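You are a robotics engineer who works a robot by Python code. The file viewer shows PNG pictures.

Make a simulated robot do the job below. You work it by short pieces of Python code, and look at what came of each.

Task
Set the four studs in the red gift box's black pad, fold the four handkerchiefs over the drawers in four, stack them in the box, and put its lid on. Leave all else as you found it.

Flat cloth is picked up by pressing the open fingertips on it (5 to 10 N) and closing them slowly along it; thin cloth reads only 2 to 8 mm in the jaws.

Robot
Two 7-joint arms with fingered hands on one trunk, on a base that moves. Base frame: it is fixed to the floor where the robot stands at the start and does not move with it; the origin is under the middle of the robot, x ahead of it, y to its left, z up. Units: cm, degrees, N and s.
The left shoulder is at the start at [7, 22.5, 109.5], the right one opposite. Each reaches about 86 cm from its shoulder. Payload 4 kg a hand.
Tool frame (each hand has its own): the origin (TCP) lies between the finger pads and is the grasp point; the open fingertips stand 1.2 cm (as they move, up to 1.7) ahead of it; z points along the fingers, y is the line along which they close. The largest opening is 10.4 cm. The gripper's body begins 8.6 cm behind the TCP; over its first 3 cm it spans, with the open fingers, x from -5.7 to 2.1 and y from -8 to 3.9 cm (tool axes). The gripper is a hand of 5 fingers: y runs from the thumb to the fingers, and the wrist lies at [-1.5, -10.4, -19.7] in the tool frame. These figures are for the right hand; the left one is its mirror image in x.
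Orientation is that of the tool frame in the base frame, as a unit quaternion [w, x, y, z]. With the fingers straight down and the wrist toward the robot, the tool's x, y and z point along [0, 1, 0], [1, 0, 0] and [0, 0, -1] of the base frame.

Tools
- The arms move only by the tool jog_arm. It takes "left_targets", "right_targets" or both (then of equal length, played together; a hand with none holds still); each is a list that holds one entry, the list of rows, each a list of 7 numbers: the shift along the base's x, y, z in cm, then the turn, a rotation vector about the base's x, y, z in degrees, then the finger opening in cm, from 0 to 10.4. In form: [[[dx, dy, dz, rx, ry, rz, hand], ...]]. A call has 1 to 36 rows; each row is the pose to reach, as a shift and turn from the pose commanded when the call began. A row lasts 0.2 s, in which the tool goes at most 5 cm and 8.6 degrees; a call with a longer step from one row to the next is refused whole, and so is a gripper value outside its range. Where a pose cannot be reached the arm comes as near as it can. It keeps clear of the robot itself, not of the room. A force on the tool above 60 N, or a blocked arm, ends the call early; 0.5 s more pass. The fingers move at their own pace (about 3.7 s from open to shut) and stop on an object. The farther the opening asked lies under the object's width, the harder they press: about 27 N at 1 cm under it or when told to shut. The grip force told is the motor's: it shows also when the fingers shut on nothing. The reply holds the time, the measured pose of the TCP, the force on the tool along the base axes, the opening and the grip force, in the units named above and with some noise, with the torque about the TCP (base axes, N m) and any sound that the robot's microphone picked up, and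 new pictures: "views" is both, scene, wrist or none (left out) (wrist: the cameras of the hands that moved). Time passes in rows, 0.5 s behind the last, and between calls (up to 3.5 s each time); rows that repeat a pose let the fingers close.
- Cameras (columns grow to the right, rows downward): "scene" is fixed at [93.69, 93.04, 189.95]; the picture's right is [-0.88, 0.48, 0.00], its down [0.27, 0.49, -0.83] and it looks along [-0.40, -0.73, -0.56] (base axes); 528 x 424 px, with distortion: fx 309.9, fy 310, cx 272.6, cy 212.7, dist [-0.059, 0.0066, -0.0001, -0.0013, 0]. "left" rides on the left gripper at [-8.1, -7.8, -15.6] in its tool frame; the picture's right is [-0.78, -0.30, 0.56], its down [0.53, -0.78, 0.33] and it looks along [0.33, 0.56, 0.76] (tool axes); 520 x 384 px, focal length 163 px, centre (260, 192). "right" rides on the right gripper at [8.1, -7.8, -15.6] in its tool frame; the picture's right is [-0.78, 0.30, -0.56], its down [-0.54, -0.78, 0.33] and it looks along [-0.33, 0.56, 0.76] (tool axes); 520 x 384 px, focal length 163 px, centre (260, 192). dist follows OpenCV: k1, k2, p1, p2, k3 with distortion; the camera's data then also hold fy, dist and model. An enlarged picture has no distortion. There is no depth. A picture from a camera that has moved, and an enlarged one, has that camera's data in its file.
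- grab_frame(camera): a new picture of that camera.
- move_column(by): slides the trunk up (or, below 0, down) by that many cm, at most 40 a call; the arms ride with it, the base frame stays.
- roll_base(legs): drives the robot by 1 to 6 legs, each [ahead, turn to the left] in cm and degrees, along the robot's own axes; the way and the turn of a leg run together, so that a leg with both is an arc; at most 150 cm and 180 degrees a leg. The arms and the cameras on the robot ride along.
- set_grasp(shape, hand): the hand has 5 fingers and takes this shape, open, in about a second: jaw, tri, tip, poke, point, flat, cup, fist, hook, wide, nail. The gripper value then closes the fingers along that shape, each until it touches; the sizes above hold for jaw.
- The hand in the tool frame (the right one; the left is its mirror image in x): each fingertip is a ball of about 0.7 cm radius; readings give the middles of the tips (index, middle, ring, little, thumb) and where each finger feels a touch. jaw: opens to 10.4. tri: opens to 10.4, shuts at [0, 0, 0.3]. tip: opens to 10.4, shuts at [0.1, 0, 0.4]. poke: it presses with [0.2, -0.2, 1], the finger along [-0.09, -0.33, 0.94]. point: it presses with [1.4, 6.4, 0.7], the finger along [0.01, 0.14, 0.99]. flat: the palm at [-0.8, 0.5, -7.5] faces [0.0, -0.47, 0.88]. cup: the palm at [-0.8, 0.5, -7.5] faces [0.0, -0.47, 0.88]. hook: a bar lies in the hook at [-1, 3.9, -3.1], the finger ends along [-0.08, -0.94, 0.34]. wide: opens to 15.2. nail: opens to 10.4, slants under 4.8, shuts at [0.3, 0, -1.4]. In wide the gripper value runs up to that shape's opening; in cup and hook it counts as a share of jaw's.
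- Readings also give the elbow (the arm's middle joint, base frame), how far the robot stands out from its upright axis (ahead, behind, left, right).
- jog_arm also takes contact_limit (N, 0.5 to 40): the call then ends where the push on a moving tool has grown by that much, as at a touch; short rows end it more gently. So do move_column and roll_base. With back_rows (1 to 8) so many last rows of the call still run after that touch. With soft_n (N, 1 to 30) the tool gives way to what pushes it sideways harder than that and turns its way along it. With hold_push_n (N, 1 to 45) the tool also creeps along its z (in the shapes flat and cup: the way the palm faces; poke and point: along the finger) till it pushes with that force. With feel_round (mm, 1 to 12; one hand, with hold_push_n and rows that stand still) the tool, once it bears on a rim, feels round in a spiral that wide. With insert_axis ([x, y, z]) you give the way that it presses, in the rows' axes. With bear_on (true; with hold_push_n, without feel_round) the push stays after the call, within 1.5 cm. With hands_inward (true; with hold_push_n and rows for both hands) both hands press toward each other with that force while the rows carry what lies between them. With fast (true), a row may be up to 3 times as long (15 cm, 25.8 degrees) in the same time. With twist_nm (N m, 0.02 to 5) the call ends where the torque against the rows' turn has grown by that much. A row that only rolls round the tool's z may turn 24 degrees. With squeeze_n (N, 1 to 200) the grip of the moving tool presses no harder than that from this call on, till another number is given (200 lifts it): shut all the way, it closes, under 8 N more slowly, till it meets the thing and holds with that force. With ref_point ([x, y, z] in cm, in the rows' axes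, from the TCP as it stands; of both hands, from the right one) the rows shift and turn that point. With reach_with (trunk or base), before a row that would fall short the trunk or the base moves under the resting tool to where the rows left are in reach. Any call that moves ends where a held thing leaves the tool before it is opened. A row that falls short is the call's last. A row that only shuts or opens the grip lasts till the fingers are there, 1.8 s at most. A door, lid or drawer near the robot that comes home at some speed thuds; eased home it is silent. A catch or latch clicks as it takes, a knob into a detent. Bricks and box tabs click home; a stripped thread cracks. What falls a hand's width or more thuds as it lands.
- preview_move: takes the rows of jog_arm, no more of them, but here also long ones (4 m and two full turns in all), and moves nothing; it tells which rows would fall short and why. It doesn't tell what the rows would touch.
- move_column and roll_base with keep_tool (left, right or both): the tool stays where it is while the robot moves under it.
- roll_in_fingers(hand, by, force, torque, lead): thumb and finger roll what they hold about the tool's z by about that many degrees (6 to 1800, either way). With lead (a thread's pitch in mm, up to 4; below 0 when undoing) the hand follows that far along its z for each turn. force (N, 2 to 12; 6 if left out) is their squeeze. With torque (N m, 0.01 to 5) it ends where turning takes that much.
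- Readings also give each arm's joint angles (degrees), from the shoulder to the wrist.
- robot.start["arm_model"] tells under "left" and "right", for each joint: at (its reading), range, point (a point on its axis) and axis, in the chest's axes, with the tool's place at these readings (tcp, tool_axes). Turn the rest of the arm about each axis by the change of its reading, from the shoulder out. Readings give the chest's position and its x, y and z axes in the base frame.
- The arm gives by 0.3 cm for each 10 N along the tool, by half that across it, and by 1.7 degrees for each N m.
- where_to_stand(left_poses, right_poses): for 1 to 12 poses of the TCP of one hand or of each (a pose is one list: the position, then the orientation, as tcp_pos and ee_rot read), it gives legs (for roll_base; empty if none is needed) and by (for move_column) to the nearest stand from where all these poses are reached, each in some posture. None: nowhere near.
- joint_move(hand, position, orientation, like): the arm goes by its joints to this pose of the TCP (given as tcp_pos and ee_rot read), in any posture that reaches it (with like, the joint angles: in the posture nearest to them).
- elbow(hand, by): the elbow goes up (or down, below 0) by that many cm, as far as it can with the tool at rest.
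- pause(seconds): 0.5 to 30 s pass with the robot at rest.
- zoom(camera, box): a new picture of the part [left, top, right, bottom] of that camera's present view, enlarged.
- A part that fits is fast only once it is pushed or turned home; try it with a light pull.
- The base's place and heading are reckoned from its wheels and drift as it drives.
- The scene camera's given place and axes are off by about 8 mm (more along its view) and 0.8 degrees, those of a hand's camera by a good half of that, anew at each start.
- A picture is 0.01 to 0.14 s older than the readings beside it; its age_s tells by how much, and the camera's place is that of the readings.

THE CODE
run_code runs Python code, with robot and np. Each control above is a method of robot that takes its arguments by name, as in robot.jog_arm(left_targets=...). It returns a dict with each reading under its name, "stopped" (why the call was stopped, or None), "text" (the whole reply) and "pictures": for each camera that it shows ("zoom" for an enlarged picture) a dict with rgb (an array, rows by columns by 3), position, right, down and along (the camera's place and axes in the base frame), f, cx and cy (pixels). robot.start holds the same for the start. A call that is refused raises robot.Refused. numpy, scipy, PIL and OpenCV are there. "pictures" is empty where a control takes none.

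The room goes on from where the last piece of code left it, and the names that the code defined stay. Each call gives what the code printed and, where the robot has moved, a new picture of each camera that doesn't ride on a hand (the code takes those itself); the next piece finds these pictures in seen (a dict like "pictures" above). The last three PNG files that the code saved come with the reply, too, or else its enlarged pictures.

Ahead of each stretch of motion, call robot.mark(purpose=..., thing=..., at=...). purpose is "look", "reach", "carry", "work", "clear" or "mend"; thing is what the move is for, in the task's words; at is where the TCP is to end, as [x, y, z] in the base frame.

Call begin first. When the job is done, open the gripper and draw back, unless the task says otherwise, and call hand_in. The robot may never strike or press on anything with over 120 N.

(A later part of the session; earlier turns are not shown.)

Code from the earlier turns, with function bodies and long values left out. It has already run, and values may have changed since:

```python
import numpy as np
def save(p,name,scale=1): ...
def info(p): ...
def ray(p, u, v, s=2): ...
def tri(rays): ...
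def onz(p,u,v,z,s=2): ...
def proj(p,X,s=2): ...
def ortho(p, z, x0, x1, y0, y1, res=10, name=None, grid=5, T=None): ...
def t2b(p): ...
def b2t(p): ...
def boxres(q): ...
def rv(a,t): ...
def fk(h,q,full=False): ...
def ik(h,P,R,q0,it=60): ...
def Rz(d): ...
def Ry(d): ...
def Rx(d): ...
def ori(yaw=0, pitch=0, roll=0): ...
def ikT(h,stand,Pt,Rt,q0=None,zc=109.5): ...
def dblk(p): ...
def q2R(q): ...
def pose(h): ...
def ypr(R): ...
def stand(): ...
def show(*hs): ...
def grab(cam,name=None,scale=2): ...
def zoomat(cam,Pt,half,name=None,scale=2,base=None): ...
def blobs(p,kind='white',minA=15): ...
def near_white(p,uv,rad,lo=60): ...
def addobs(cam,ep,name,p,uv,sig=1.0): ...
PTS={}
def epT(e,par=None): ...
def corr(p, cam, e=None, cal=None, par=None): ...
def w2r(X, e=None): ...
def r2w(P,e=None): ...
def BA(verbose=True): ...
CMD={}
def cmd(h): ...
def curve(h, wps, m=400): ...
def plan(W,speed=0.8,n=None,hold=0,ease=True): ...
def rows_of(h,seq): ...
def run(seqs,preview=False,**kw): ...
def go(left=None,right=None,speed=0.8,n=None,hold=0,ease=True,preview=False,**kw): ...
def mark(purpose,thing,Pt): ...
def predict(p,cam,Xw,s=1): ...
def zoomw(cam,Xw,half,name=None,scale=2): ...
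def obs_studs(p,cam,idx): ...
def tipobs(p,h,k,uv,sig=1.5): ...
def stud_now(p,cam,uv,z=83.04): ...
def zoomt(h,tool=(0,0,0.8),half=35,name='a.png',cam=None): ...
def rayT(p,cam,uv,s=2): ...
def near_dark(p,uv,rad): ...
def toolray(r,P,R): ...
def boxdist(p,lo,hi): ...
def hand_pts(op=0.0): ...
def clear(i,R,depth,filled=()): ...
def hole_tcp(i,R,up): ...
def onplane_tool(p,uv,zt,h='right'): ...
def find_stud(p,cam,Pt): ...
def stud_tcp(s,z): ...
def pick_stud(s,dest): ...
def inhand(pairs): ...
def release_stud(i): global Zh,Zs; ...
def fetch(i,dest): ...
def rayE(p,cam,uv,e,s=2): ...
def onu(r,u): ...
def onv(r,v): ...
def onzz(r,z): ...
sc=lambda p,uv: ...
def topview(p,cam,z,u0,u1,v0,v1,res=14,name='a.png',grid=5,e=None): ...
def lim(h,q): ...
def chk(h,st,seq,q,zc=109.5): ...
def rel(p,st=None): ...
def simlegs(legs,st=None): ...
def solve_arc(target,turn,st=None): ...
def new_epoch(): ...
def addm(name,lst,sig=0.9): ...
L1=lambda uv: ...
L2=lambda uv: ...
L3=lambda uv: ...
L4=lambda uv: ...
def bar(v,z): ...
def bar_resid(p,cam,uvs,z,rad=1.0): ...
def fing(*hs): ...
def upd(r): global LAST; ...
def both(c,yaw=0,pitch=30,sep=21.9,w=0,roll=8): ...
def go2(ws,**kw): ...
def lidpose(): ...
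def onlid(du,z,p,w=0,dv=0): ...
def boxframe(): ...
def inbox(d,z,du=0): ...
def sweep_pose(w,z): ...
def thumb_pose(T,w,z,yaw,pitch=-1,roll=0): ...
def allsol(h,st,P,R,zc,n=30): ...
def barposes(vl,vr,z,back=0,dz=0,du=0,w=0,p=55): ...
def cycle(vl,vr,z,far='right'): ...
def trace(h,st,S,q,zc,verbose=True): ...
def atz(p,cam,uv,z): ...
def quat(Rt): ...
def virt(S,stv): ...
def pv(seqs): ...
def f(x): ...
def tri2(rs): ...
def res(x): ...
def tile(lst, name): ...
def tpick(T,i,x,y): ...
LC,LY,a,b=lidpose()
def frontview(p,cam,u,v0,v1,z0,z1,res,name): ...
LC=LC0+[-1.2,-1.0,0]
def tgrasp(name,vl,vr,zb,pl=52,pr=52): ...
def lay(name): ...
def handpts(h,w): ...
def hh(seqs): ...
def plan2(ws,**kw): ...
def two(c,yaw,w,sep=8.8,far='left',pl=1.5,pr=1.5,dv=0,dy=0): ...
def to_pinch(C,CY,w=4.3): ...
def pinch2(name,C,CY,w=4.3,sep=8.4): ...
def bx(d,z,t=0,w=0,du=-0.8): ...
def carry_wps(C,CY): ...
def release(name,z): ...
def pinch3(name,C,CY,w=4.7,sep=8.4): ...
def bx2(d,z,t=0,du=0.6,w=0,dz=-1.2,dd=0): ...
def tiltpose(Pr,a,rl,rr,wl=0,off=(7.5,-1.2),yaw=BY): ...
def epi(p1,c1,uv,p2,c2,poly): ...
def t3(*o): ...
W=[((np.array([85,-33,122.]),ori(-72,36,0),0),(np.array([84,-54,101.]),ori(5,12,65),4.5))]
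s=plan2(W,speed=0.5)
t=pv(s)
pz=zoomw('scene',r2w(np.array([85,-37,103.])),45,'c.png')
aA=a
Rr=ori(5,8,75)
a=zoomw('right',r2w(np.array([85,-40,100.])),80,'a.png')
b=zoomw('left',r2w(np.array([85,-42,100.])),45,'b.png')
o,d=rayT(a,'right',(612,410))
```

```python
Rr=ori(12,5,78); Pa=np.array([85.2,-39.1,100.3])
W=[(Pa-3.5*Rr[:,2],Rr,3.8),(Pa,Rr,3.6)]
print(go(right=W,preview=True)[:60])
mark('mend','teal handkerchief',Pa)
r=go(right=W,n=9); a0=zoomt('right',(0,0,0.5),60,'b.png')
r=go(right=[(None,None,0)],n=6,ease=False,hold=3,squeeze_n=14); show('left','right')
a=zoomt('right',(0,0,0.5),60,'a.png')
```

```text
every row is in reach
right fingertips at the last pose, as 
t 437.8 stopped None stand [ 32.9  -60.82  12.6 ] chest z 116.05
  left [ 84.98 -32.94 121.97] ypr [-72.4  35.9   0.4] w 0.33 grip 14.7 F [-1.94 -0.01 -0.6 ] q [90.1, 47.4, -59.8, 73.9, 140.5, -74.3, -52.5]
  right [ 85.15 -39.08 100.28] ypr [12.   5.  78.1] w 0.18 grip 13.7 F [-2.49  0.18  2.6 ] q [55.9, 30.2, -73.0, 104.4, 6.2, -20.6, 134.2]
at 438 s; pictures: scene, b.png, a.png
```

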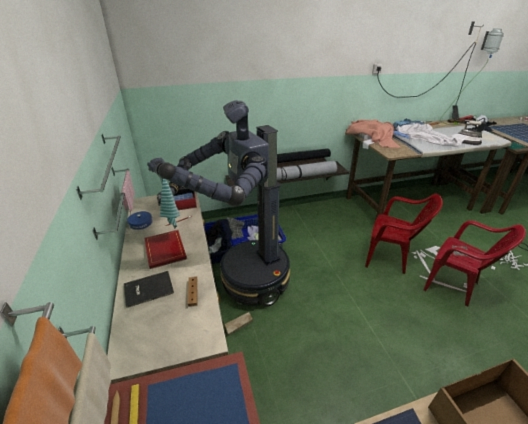

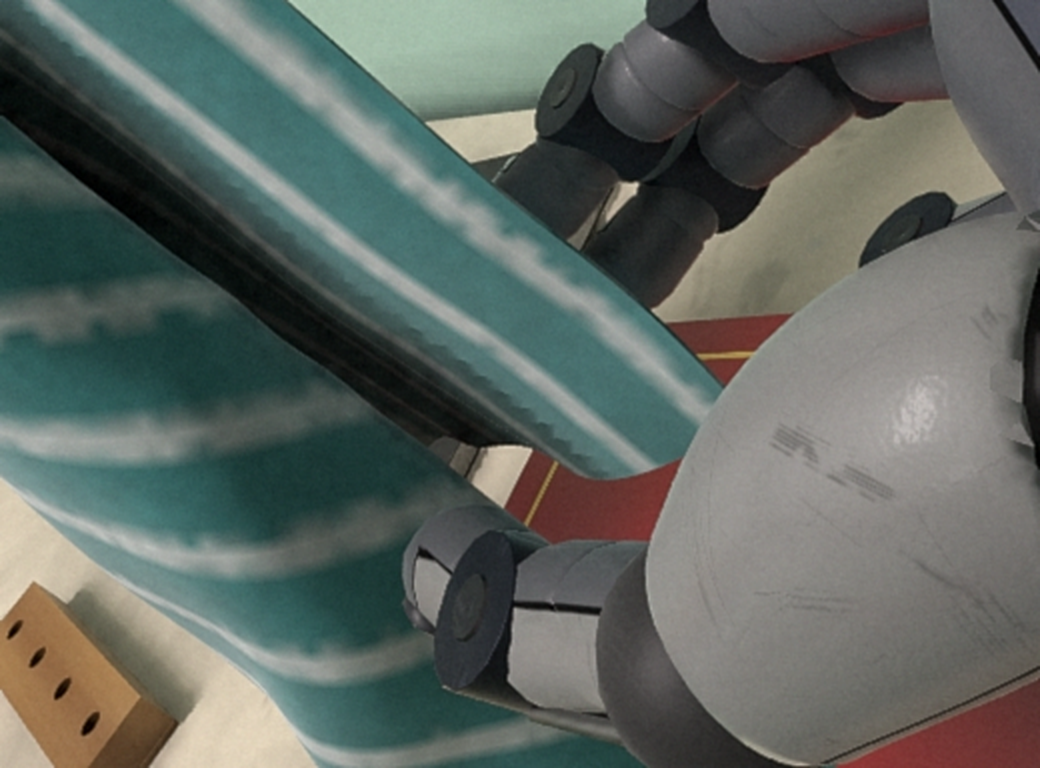

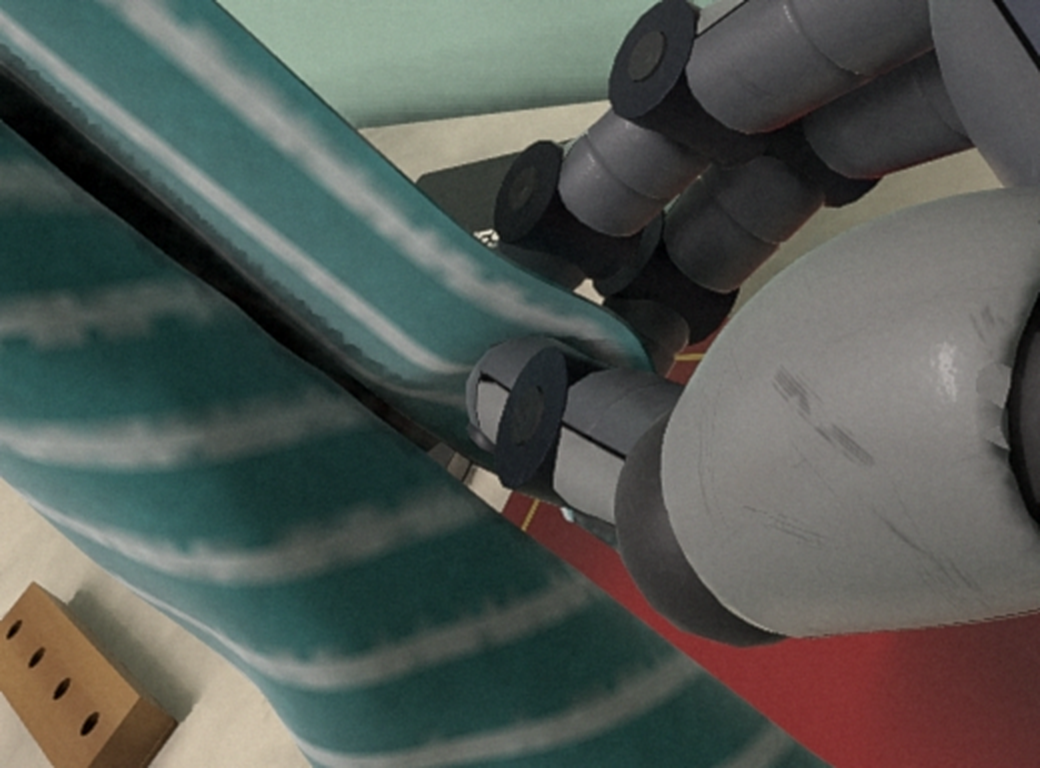

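```python
SC=22.0
def cor(du,z,pl=38,pr=6,w=0,yl=-58,yr=6,dv=0,rr=8,sep=None):
    c=LC+Rz(LY)@np.array([du,dv,z]); d=Rz(LY)@np.array([0,(sep or SC)/2,0])
    return ((c+d,ori(LY+yl,pl,0),w),(c-d,ori(LY+yr,pr,rr),w))
def swing(c,ang,Rl,Rr_):
    d=Rz(LY*ang/90)@np.array([0,np.sin(np.radians(ang)),np.cos(np.radians(ang))])*SC/2; c=np.array(c,float)
    return ((c+d,Rl,0),(c-d,Rr_,0))
W=[swing([86.5,-34,112.5],40,ori(-66,37,0),ori(12,10,54)),swing([89.5,-30.5,113],65,ori(-58,38,0),ori(12,16,30)),cor(5.5,29.5,pr=20)]
for pr in (6,0,-8):
    W2=[cor(8.3,25.5,pr=18),cor(6.0,22.5,pr=16),cor(-5.8,12.4,pr=14),cor(-0.5,9.3,pr=pr+4),cor(4.4,3.0,pl=42,pr=pr)]
    s=plan2(W+W2,speed=0.9); print(pr,hh(s).min(),pv(s)[:300])
s=plan2(W,speed=0.5); print(np.round([np.linalg.norm(a_[0]-b_[0]) for a_,b_ in zip(s['left'],s['right'])],1))
```

```text
6 17.0 every row is in reach
0 17.0 every row is in reach
-8 16.9 every row is in reach
[22.5 22.4 22.3 22.2 22.1 22.  22.  21.9 21.9 21.9 21.9 21.9 22.  22.  22.  22.  21.9 22.  22. ]
at 438 s; pictures: scene
```

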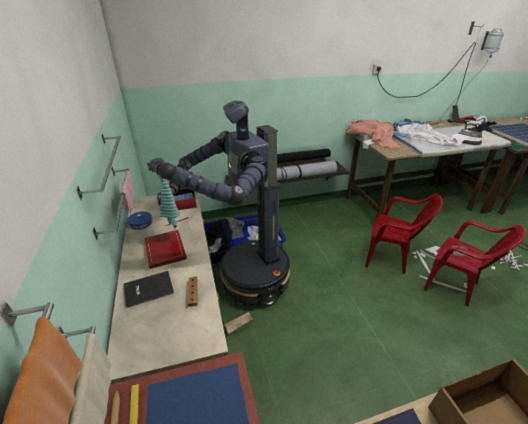

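```python
W=W+[cor(7.6,27,pr=18)]
mark('mend','teal handkerchief',LC+[7.6,0,27])
r=go2(W,speed=0.5,hold=2); show('left','right')
a=grab('right','a.png'); b=grab('left','b.png'); pz=zoomw('scene',r2w(np.array([95,-27,97.])),50,'c.png')
```

```text
t 442.6 stopped None stand [ 32.89 -60.83  12.6 ] chest z 116.02
  left [ 95.26 -15.83 109.18] ypr [-51.3  37.8   0.6] w 0.33 grip 14.3 F [-1.87  0.62 -0.3 ] q [82.1, 41.8, -58.6, 37.2, 136.4, -75.7, -74.9]
  right [ 97.96 -37.66 109.22] ypr [13.  18.   8.2] w 0.07 grip 14.3 F [-0.9   1.34  0.3 ] q [108.8, 4.7, -102.6, 74.1, 58.1, -61.0, 84.3]
at 444 s; pictures: scene, a.png, b.png, c.png
```

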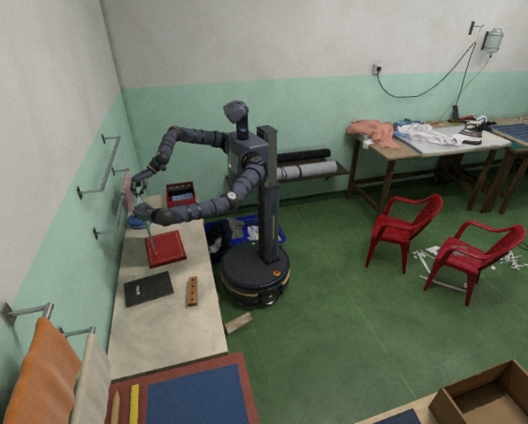

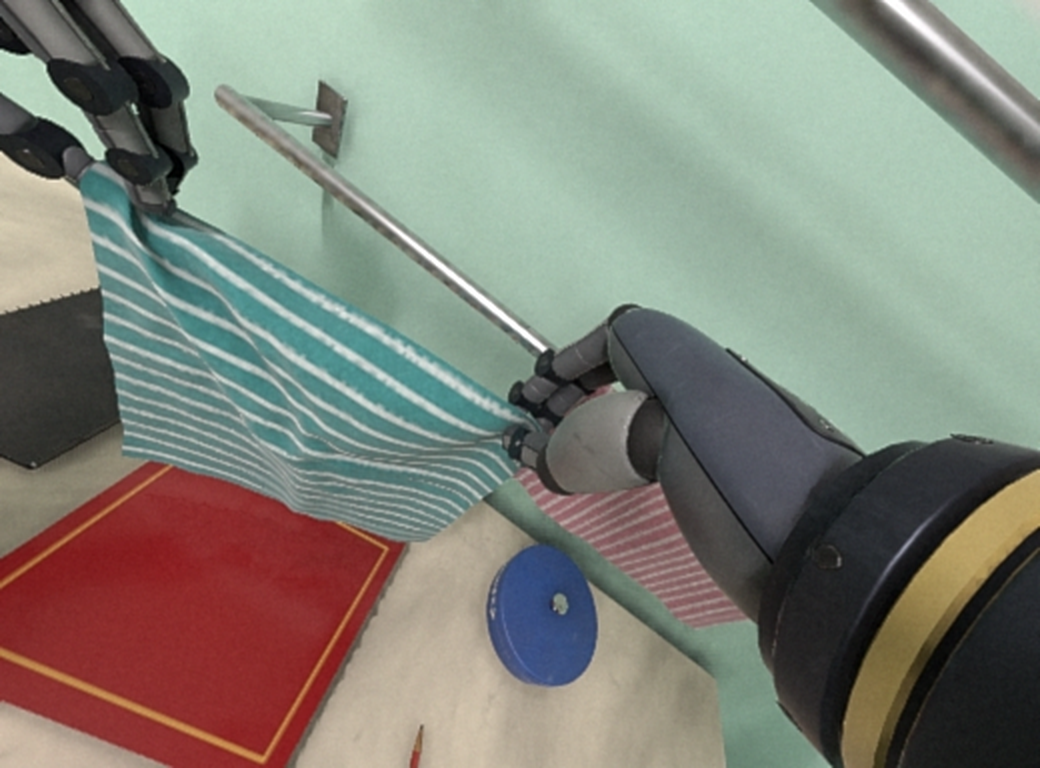

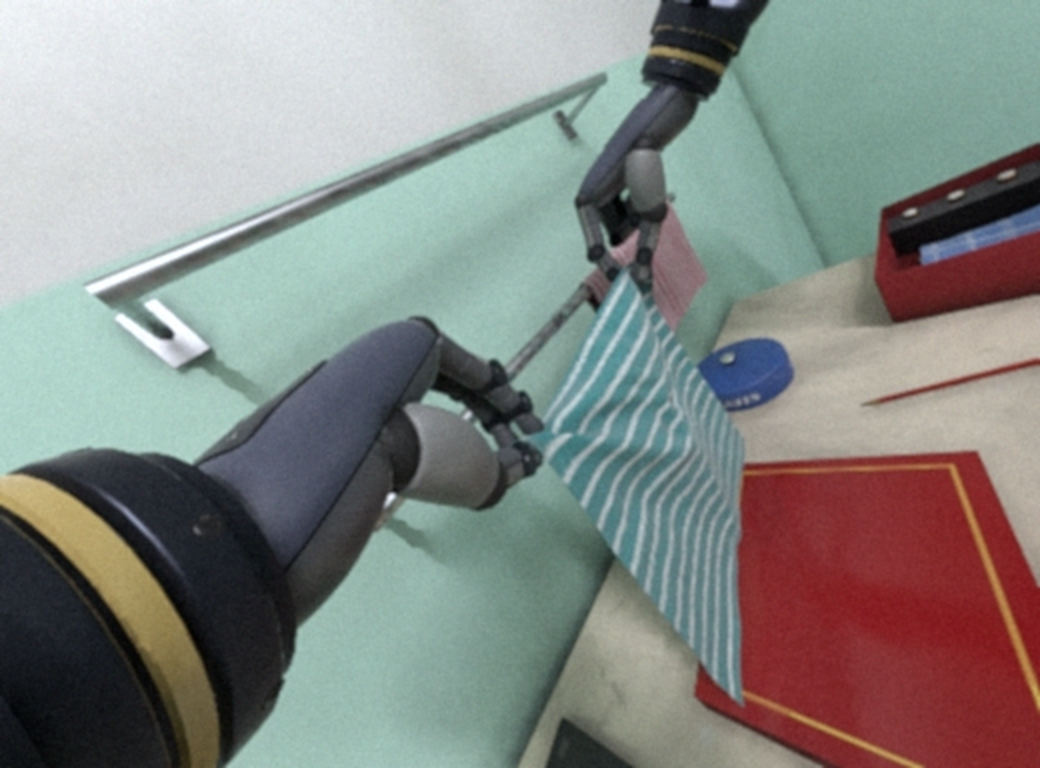

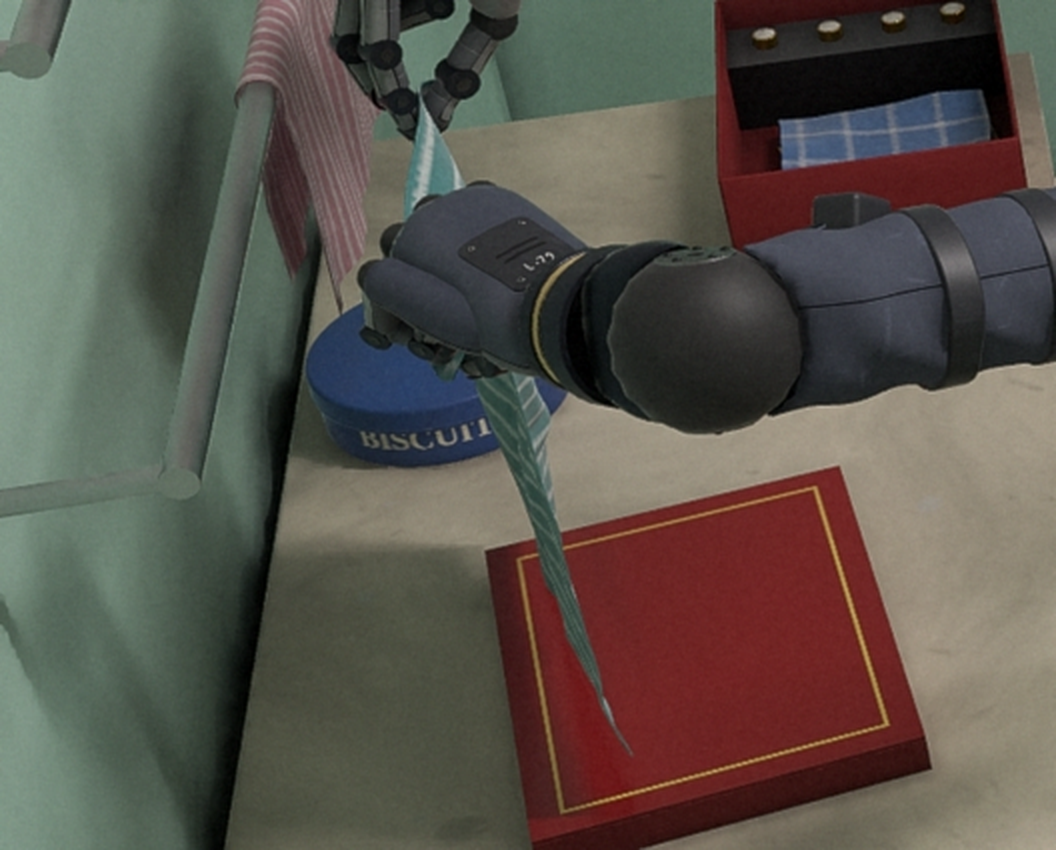

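```python
def lidc(X): return np.round(Rz(LY).T@(np.array(X)-LC),2)
BL=t3((a,'right',(123,457)),(b,'left',(745,704)),(pz,'scene',(633,757))); BR=t3((a,'right',(428,541)),(b,'left',(745,440)))
print(BL,lidc(BL[0]),BR,lidc(BR[0]))
a2=zoomt('left',(0,0,0),50,'a.png',cam='right'); b2=zoomt('left',(0,0,0),55,'b.png'); c2=zoomt('right',(0,0,0),40,'c.png',cam='left')
```

```text
(array([ 92.56, -14.3 ,  85.65]), [0.51, 0.46, 0.05]) [ 5.05 12.93  3.44] (array([100.12, -39.54,  84.68]), [1.27, 1.27]) [  9.46 -13.04   2.47]
at 446 s; pictures: a.png, b.png, c.png
```

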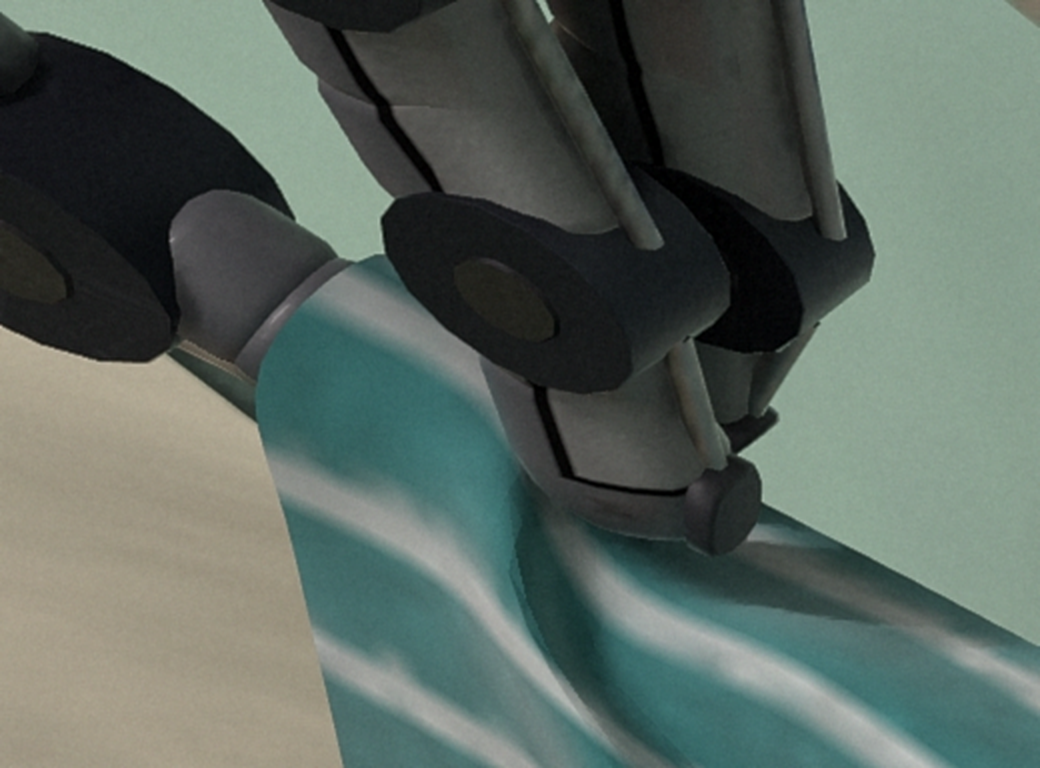

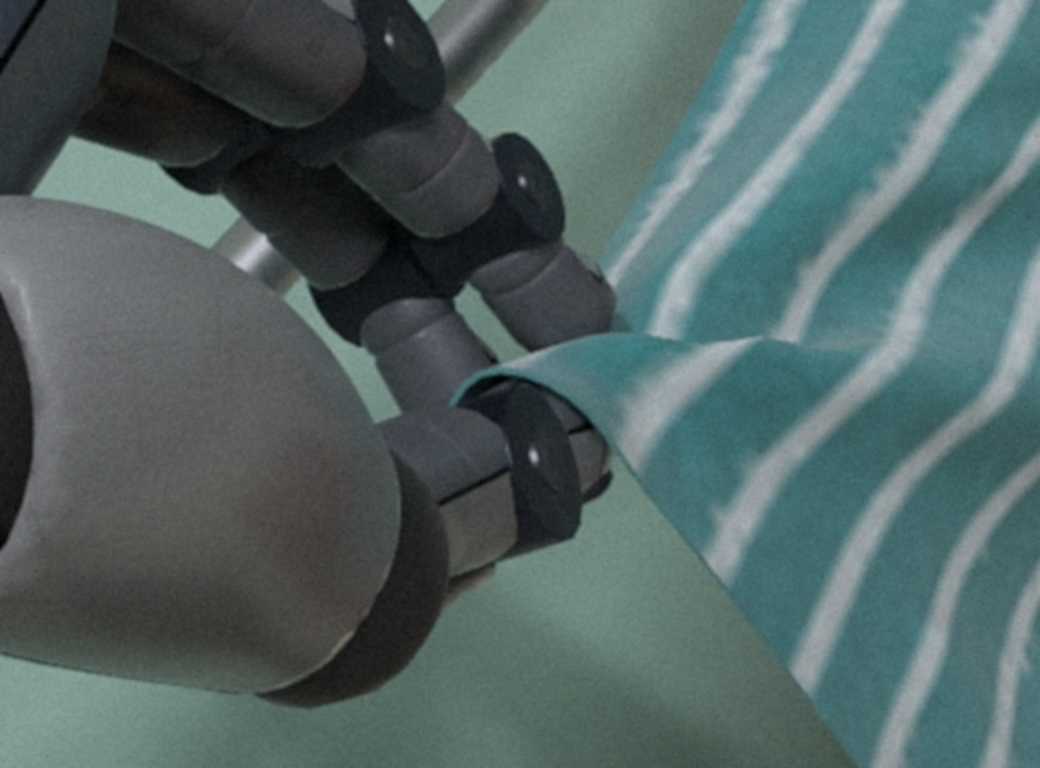

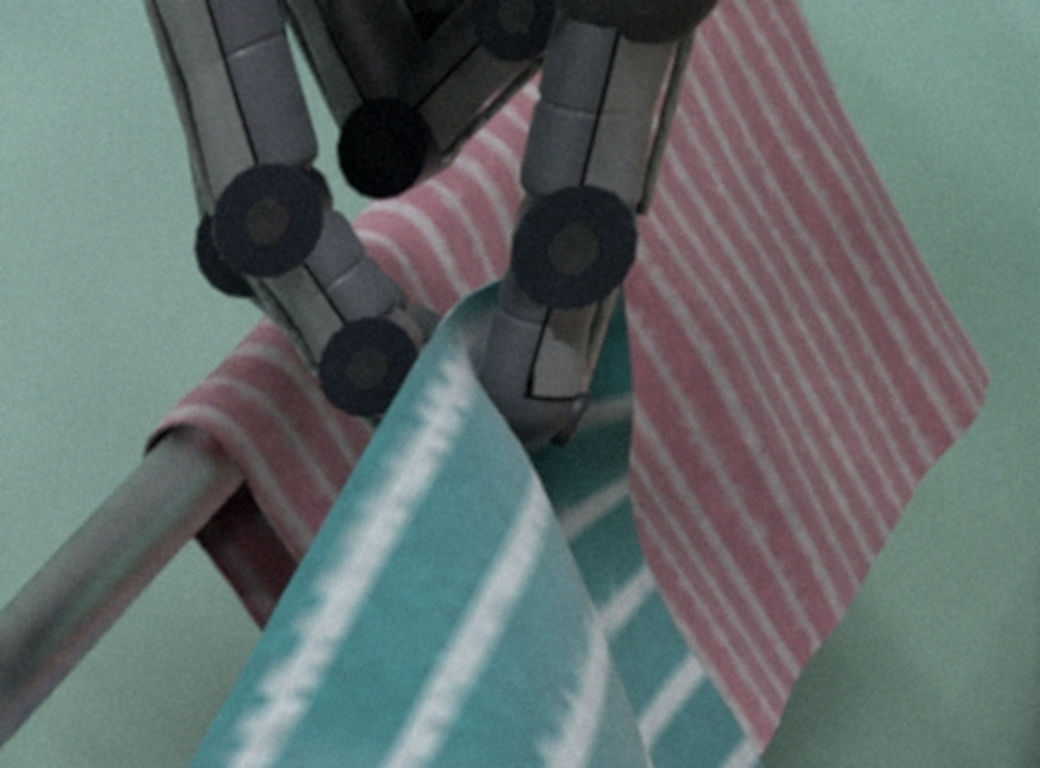

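```python
W=[cor(8.3,25.2,pr=18),cor(4.6,22.4,pr=17),cor(-0.4,17.7,pr=15),cor(-5.6,12.6,pr=14)]
s=plan2(W,n=20); t=pv(s); assert t.startswith('every'),t
mark('mend','teal handkerchief',LC+[-5.6,0,12.6])
r=run(s); show('left','right')
a=grab('right'); b=grab('left'); pz=zoomw('scene',r2w(np.array([90,-27,88.])),40,'c.png')
topview(a,'right',82.35,78,102,-44,-12,res=28,name='a.png',grid=2); topview(b,'left',82.35,78,102,-44,-12,res=28,name='b.png',grid=2)
```

```text
t 450.0 stopped None stand [ 32.9  -60.82  12.6 ] chest z 116.06
  left [ 82.21 -17.42  94.81] ypr [-51.2  37.8   0.5] w 0.33 grip 14.2 F [-1.9 -0.2 -0.7] q [44.7, 65.3, -46.7, 77.3, 146.9, -58.1, -84.4]
  right [ 84.85 -39.31  94.77] ypr [12.9 13.9  8.1] w 0.07 grip 14.0 F [-1.29  0.75  0.6 ] q [100.0, 5.4, -109.2, 100.5, 42.7, -73.1, 111.8]
at 450 s; pictures: scene, c.png, a.png, b.png
```

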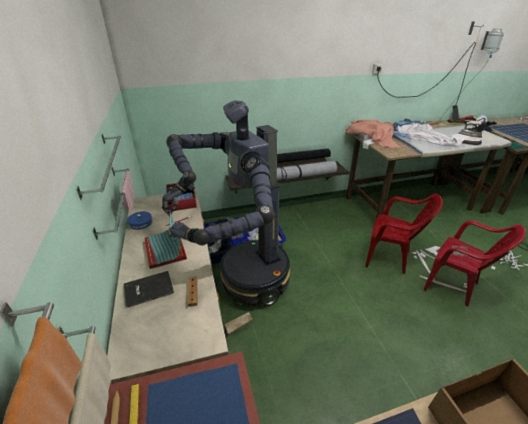

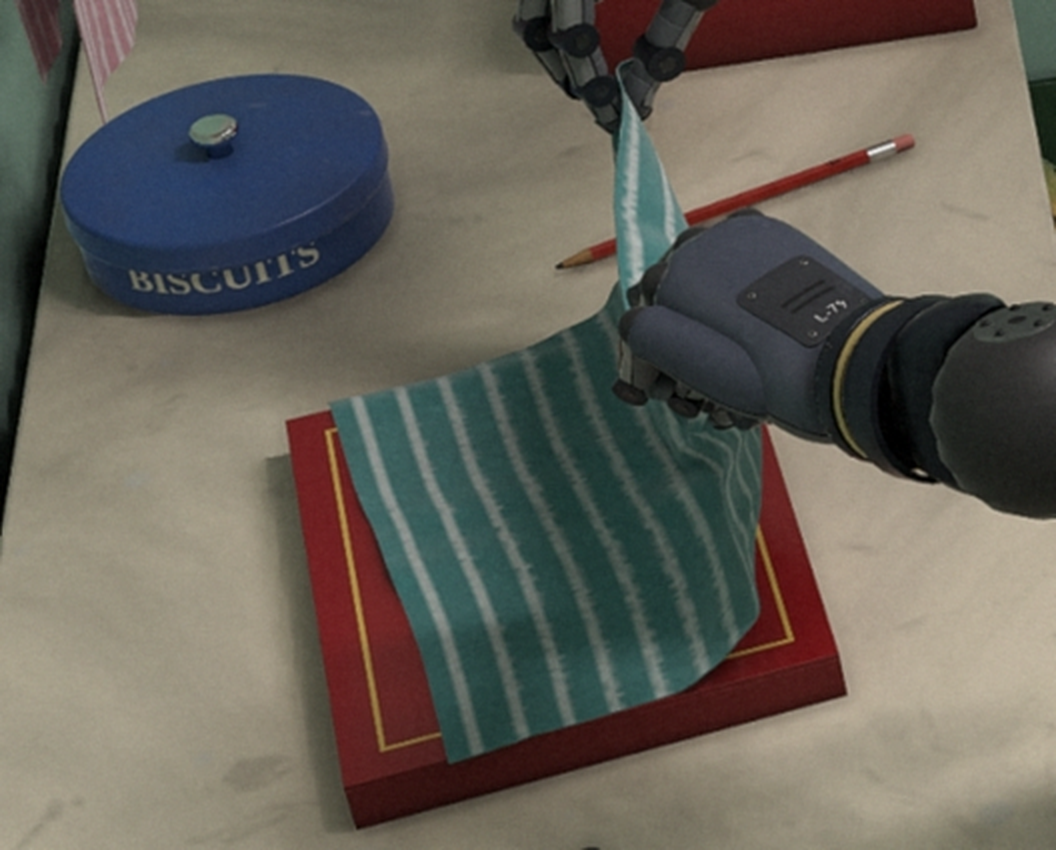

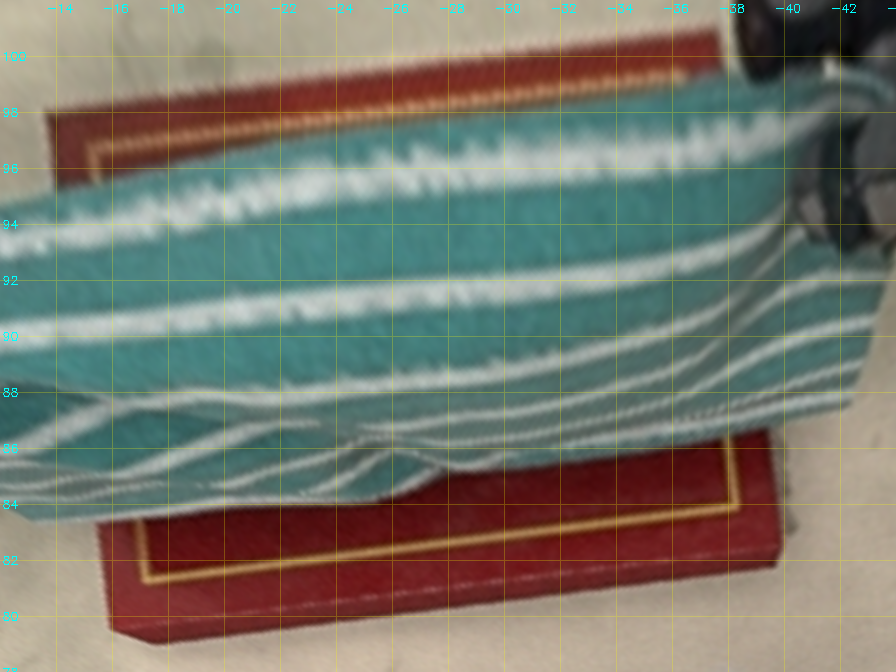

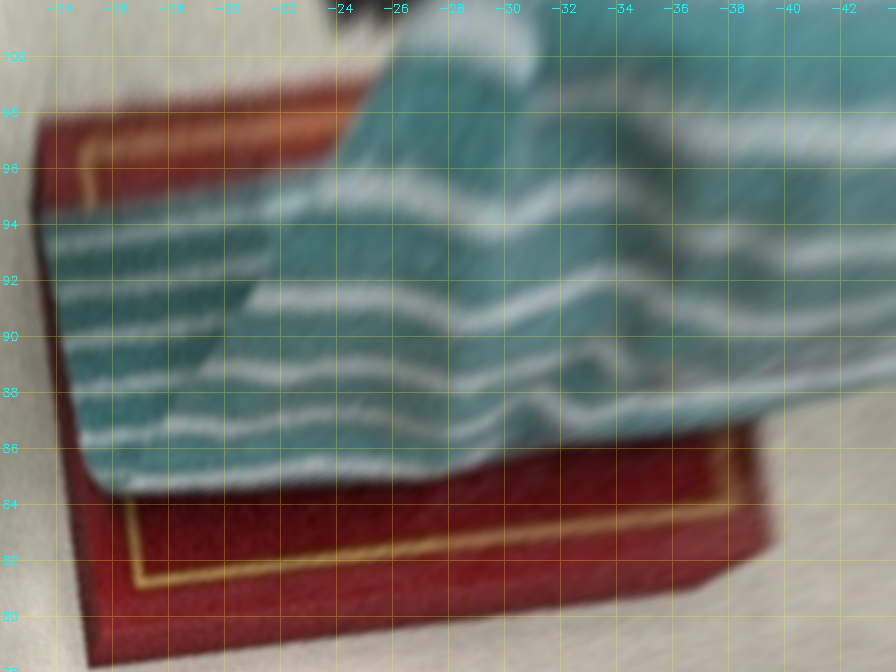

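```python
import inspect
ps=grab('scene','s.png',2)
pz=zoomw('scene',r2w(LC+[2,0,3]),42,'z.png')
a=grab('right'); b=grab('left')
from PIL import Image
Image.fromarray(np.hstack([b['rgb'],a['rgb']])).resize((2080,768),Image.LANCZOS).save('h.png')
show('left','right')
```

```text
t 450.0 stopped None stand [ 32.9  -60.82  12.6 ] chest z 116.06
  left [ 82.21 -17.42  94.81] ypr [-51.2  37.8   0.5] w 0.33 grip 14.2 F [-1.9 -0.2 -0.7] q [44.7, 65.3, -46.7, 77.3, 146.9, -58.1, -84.4]
  right [ 84.85 -39.31  94.77] ypr [12.9 13.9  8.1] w 0.07 grip 14.0 F [-1.29  0.75  0.6 ] q [100.0, 5.4, -109.2, 100.5, 42.7, -73.1, 111.8]
at 450 s; pictures: s.png, z.png
```

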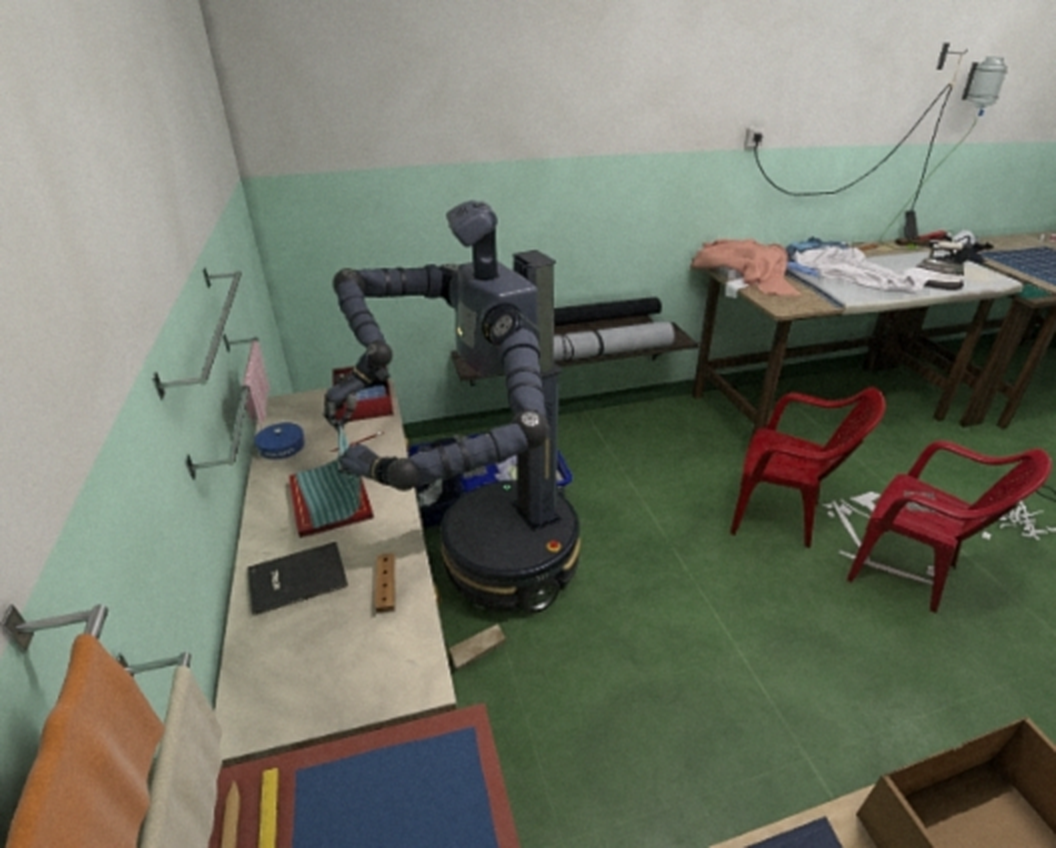

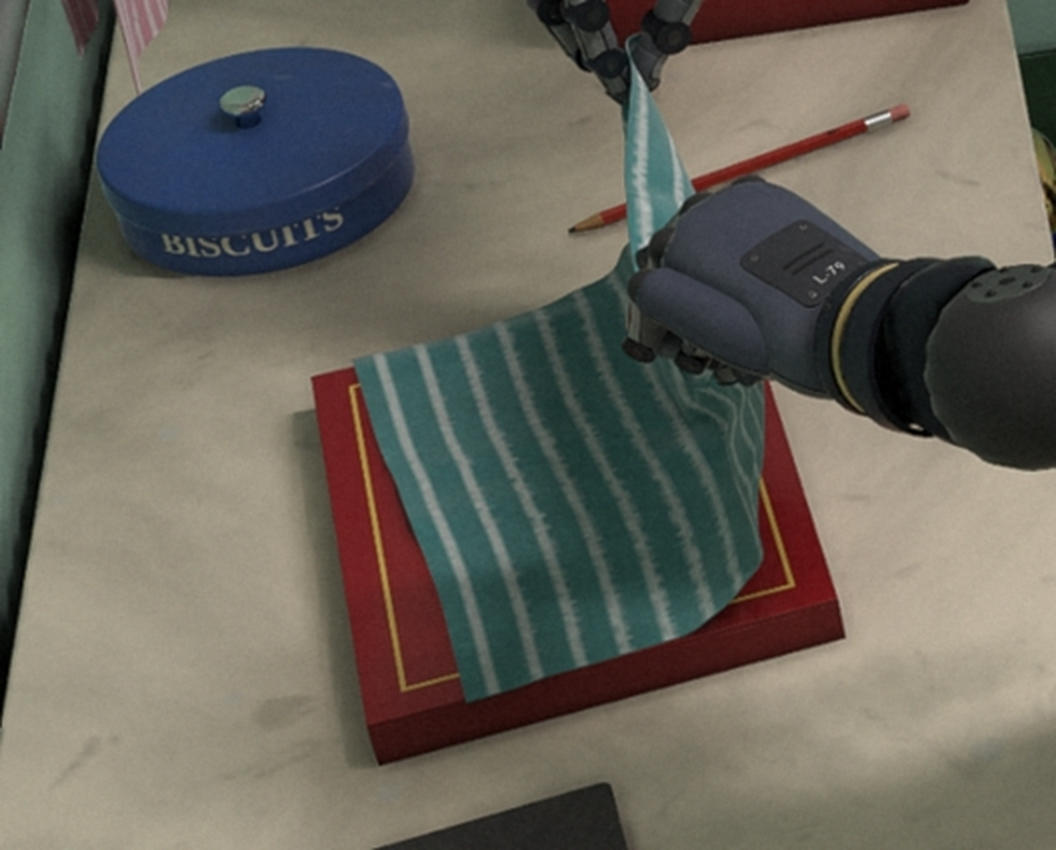

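View h.png

```text
The path h.png is not an absolute path, it should start with `/`. Maybe you meant /h.png?
```

```python
for n,uv in dict(L=(470,701),R=(354,359),M=(415,530),FL=(366,722),FR=(312,377),NL=(838,598)).items():
    X=atz(pz,'scene',uv,82.3); print(n,np.round(X,2),lidc(X))
print([ (n,lidc(w2r(PTS['lid'+n]))) for n in ('FL','FR','NL','NR')])
print(lidc(pose('left')[0]),lidc(pose('right')[0]))
save(a,'a.png',2); save(b,'b.png',2)
```

```text
L [ 93.98 -13.77  82.3 ] [ 6.52 13.28  0.09]
R [ 99.2  -38.47  82.3 ] [  8.67 -11.87   0.09]
M [ 96.32 -25.39  82.3 ] [7.42 1.47 0.09]
FL [ 97.96 -13.71  82.3 ] [10.48 12.86  0.09]
FR [100.96 -37.64  82.3 ] [ 10.52 -11.26   0.09]
NL [ 79.34 -15.8   82.3 ] [-8.26 13.07  0.09]
[('FL', array([10.69, 13.03, -0.  ])), ('FR', array([ 10.69, -11.38,   0.  ])), ('NL', array([-8.06, 13.07, -0.  ])), ('NR', array([ -8.06, -11.33,  -0.  ]))]
[-5.61 11.1  12.6 ] [ -5.67 -10.94  12.56]
at 450 s; pictures: a.png, b.png
```

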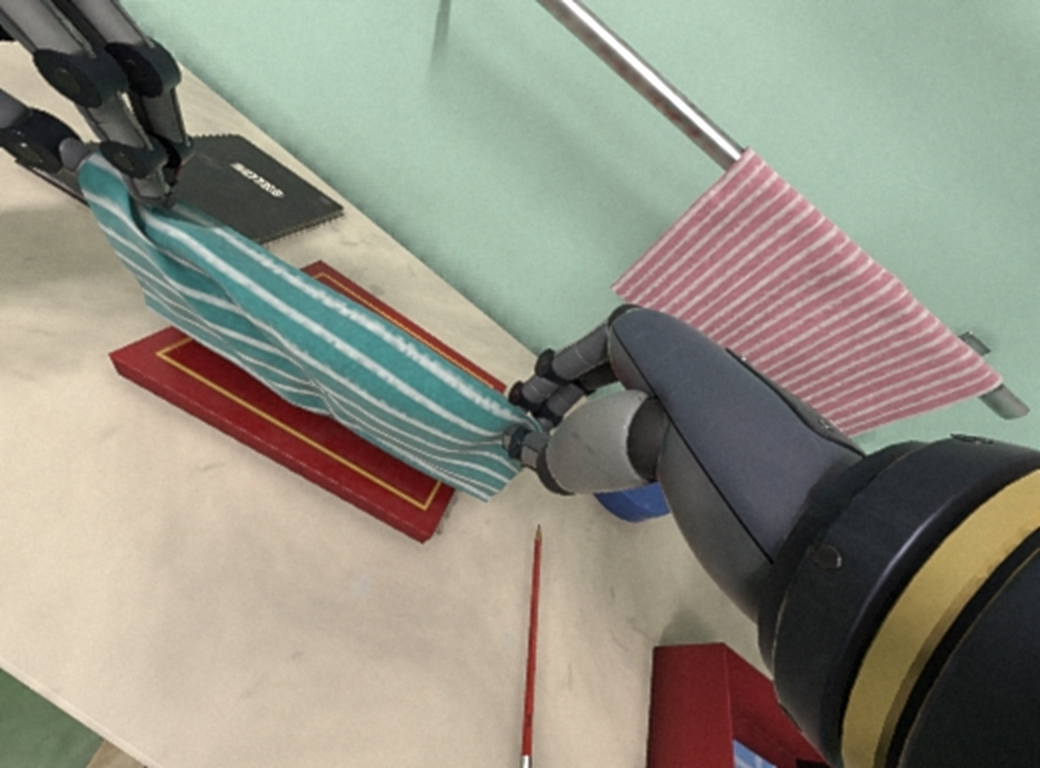

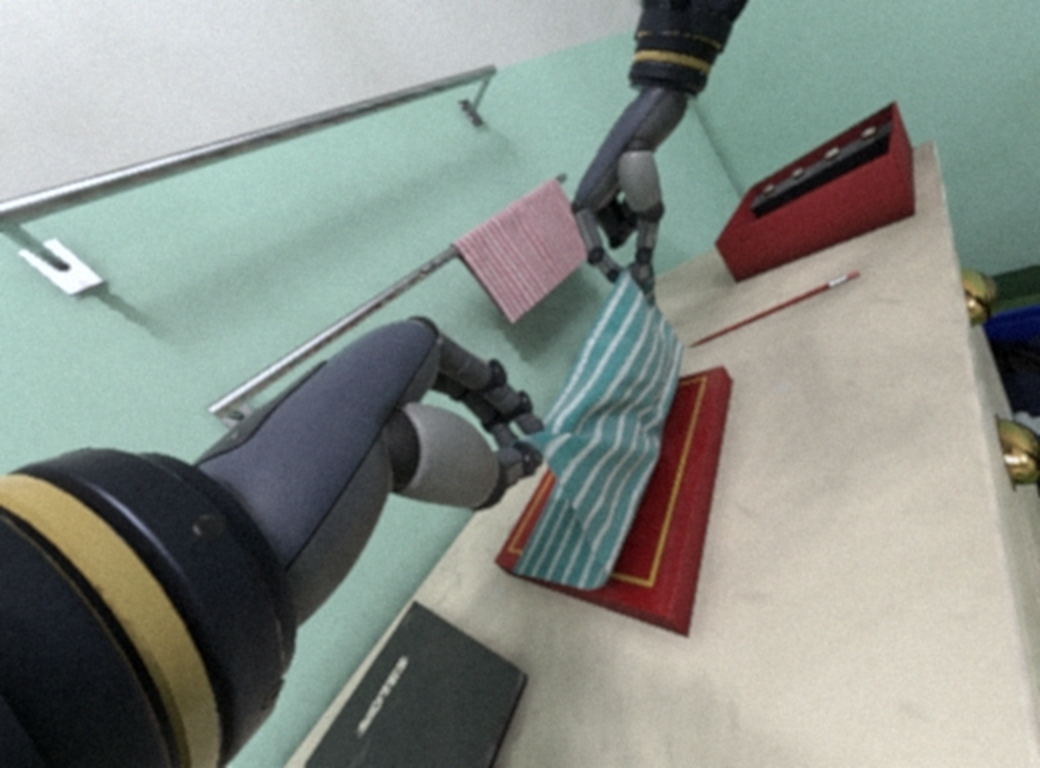

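```python
def cor2(L,R,z,pl=38,pr=6,w=0,yl=-58,yr=6,rr=8,zr=None):
    return ((LC+Rz(LY)@np.array([L[0],L[1],z]),ori(LY+yl,pl,0),w),(LC+Rz(LY)@np.array([R[0],R[1],z if zr is None else zr]),ori(LY+yr,pr,rr),w))
CMD.clear()
W=[cor2((-0.8,11.2),(0.0,-10.75),9.4,pr=4),cor2((4.6,11.4),(6.0,-10.45),2.8,pl=42,pr=-6)]
s=plan2(W,n=12); t=pv(s); print(t,hh(s).min())
for h,(P,R,w) in zip(('left','right'),W[-1]): print(h,(handpts(h,0)@R.T+P)[:,2].min(),(handpts(h,2.5)@R.T+P)[:,2].min())
```

```text
every row is in reach 16.9
left 83.192402246487 82.35598898853843
right 83.54119040579471 83.41052982671015
at 450 s; pictures: scene
```

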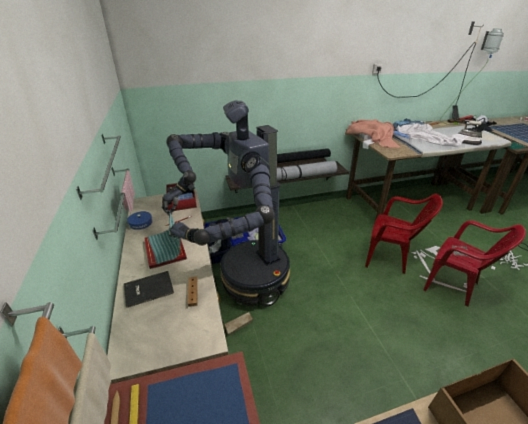

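```python
W=[cor2((-0.8,11.2),(0.0,-10.75),9.4,pr=4),cor2((4.6,11.4),(6.0,-10.45),3.0,pl=42,pr=-6,zr=2.7)]
s=plan2(W,n=12); t=pv(s); assert t.startswith('every')
mark('work','teal handkerchief',(W[-1][0][0]+W[-1][1][0])/2)
r=run(s); show('left','right')
pz=zoomw('scene',r2w(LC+[2,0,1]),36,'z.png')
a=grab('right','a.png',2); b=grab('left','b.png',2)
```

```text
t 453.3 stopped None stand [ 32.9  -60.82  12.6 ] chest z 116.15
  left [ 92.34 -15.98  85.22] ypr [-51.4  42.    0.1] w 0.15 grip 13.8 F [-1.56 -0.85 -0.8 ] q [61.7, 30.2, -45.0, 11.9, 136.9, -83.3, -107.3]
  right [ 96.38 -37.39  84.94] ypr [13.3 -5.9  8.2] w 0.07 grip 14.2 F [-2.01  0.8  -0.2 ] q [83.6, -3.3, -101.8, 51.3, 66.6, -54.9, 68.2]
at 455 s; pictures: scene, z.png, a.png, b.png
```

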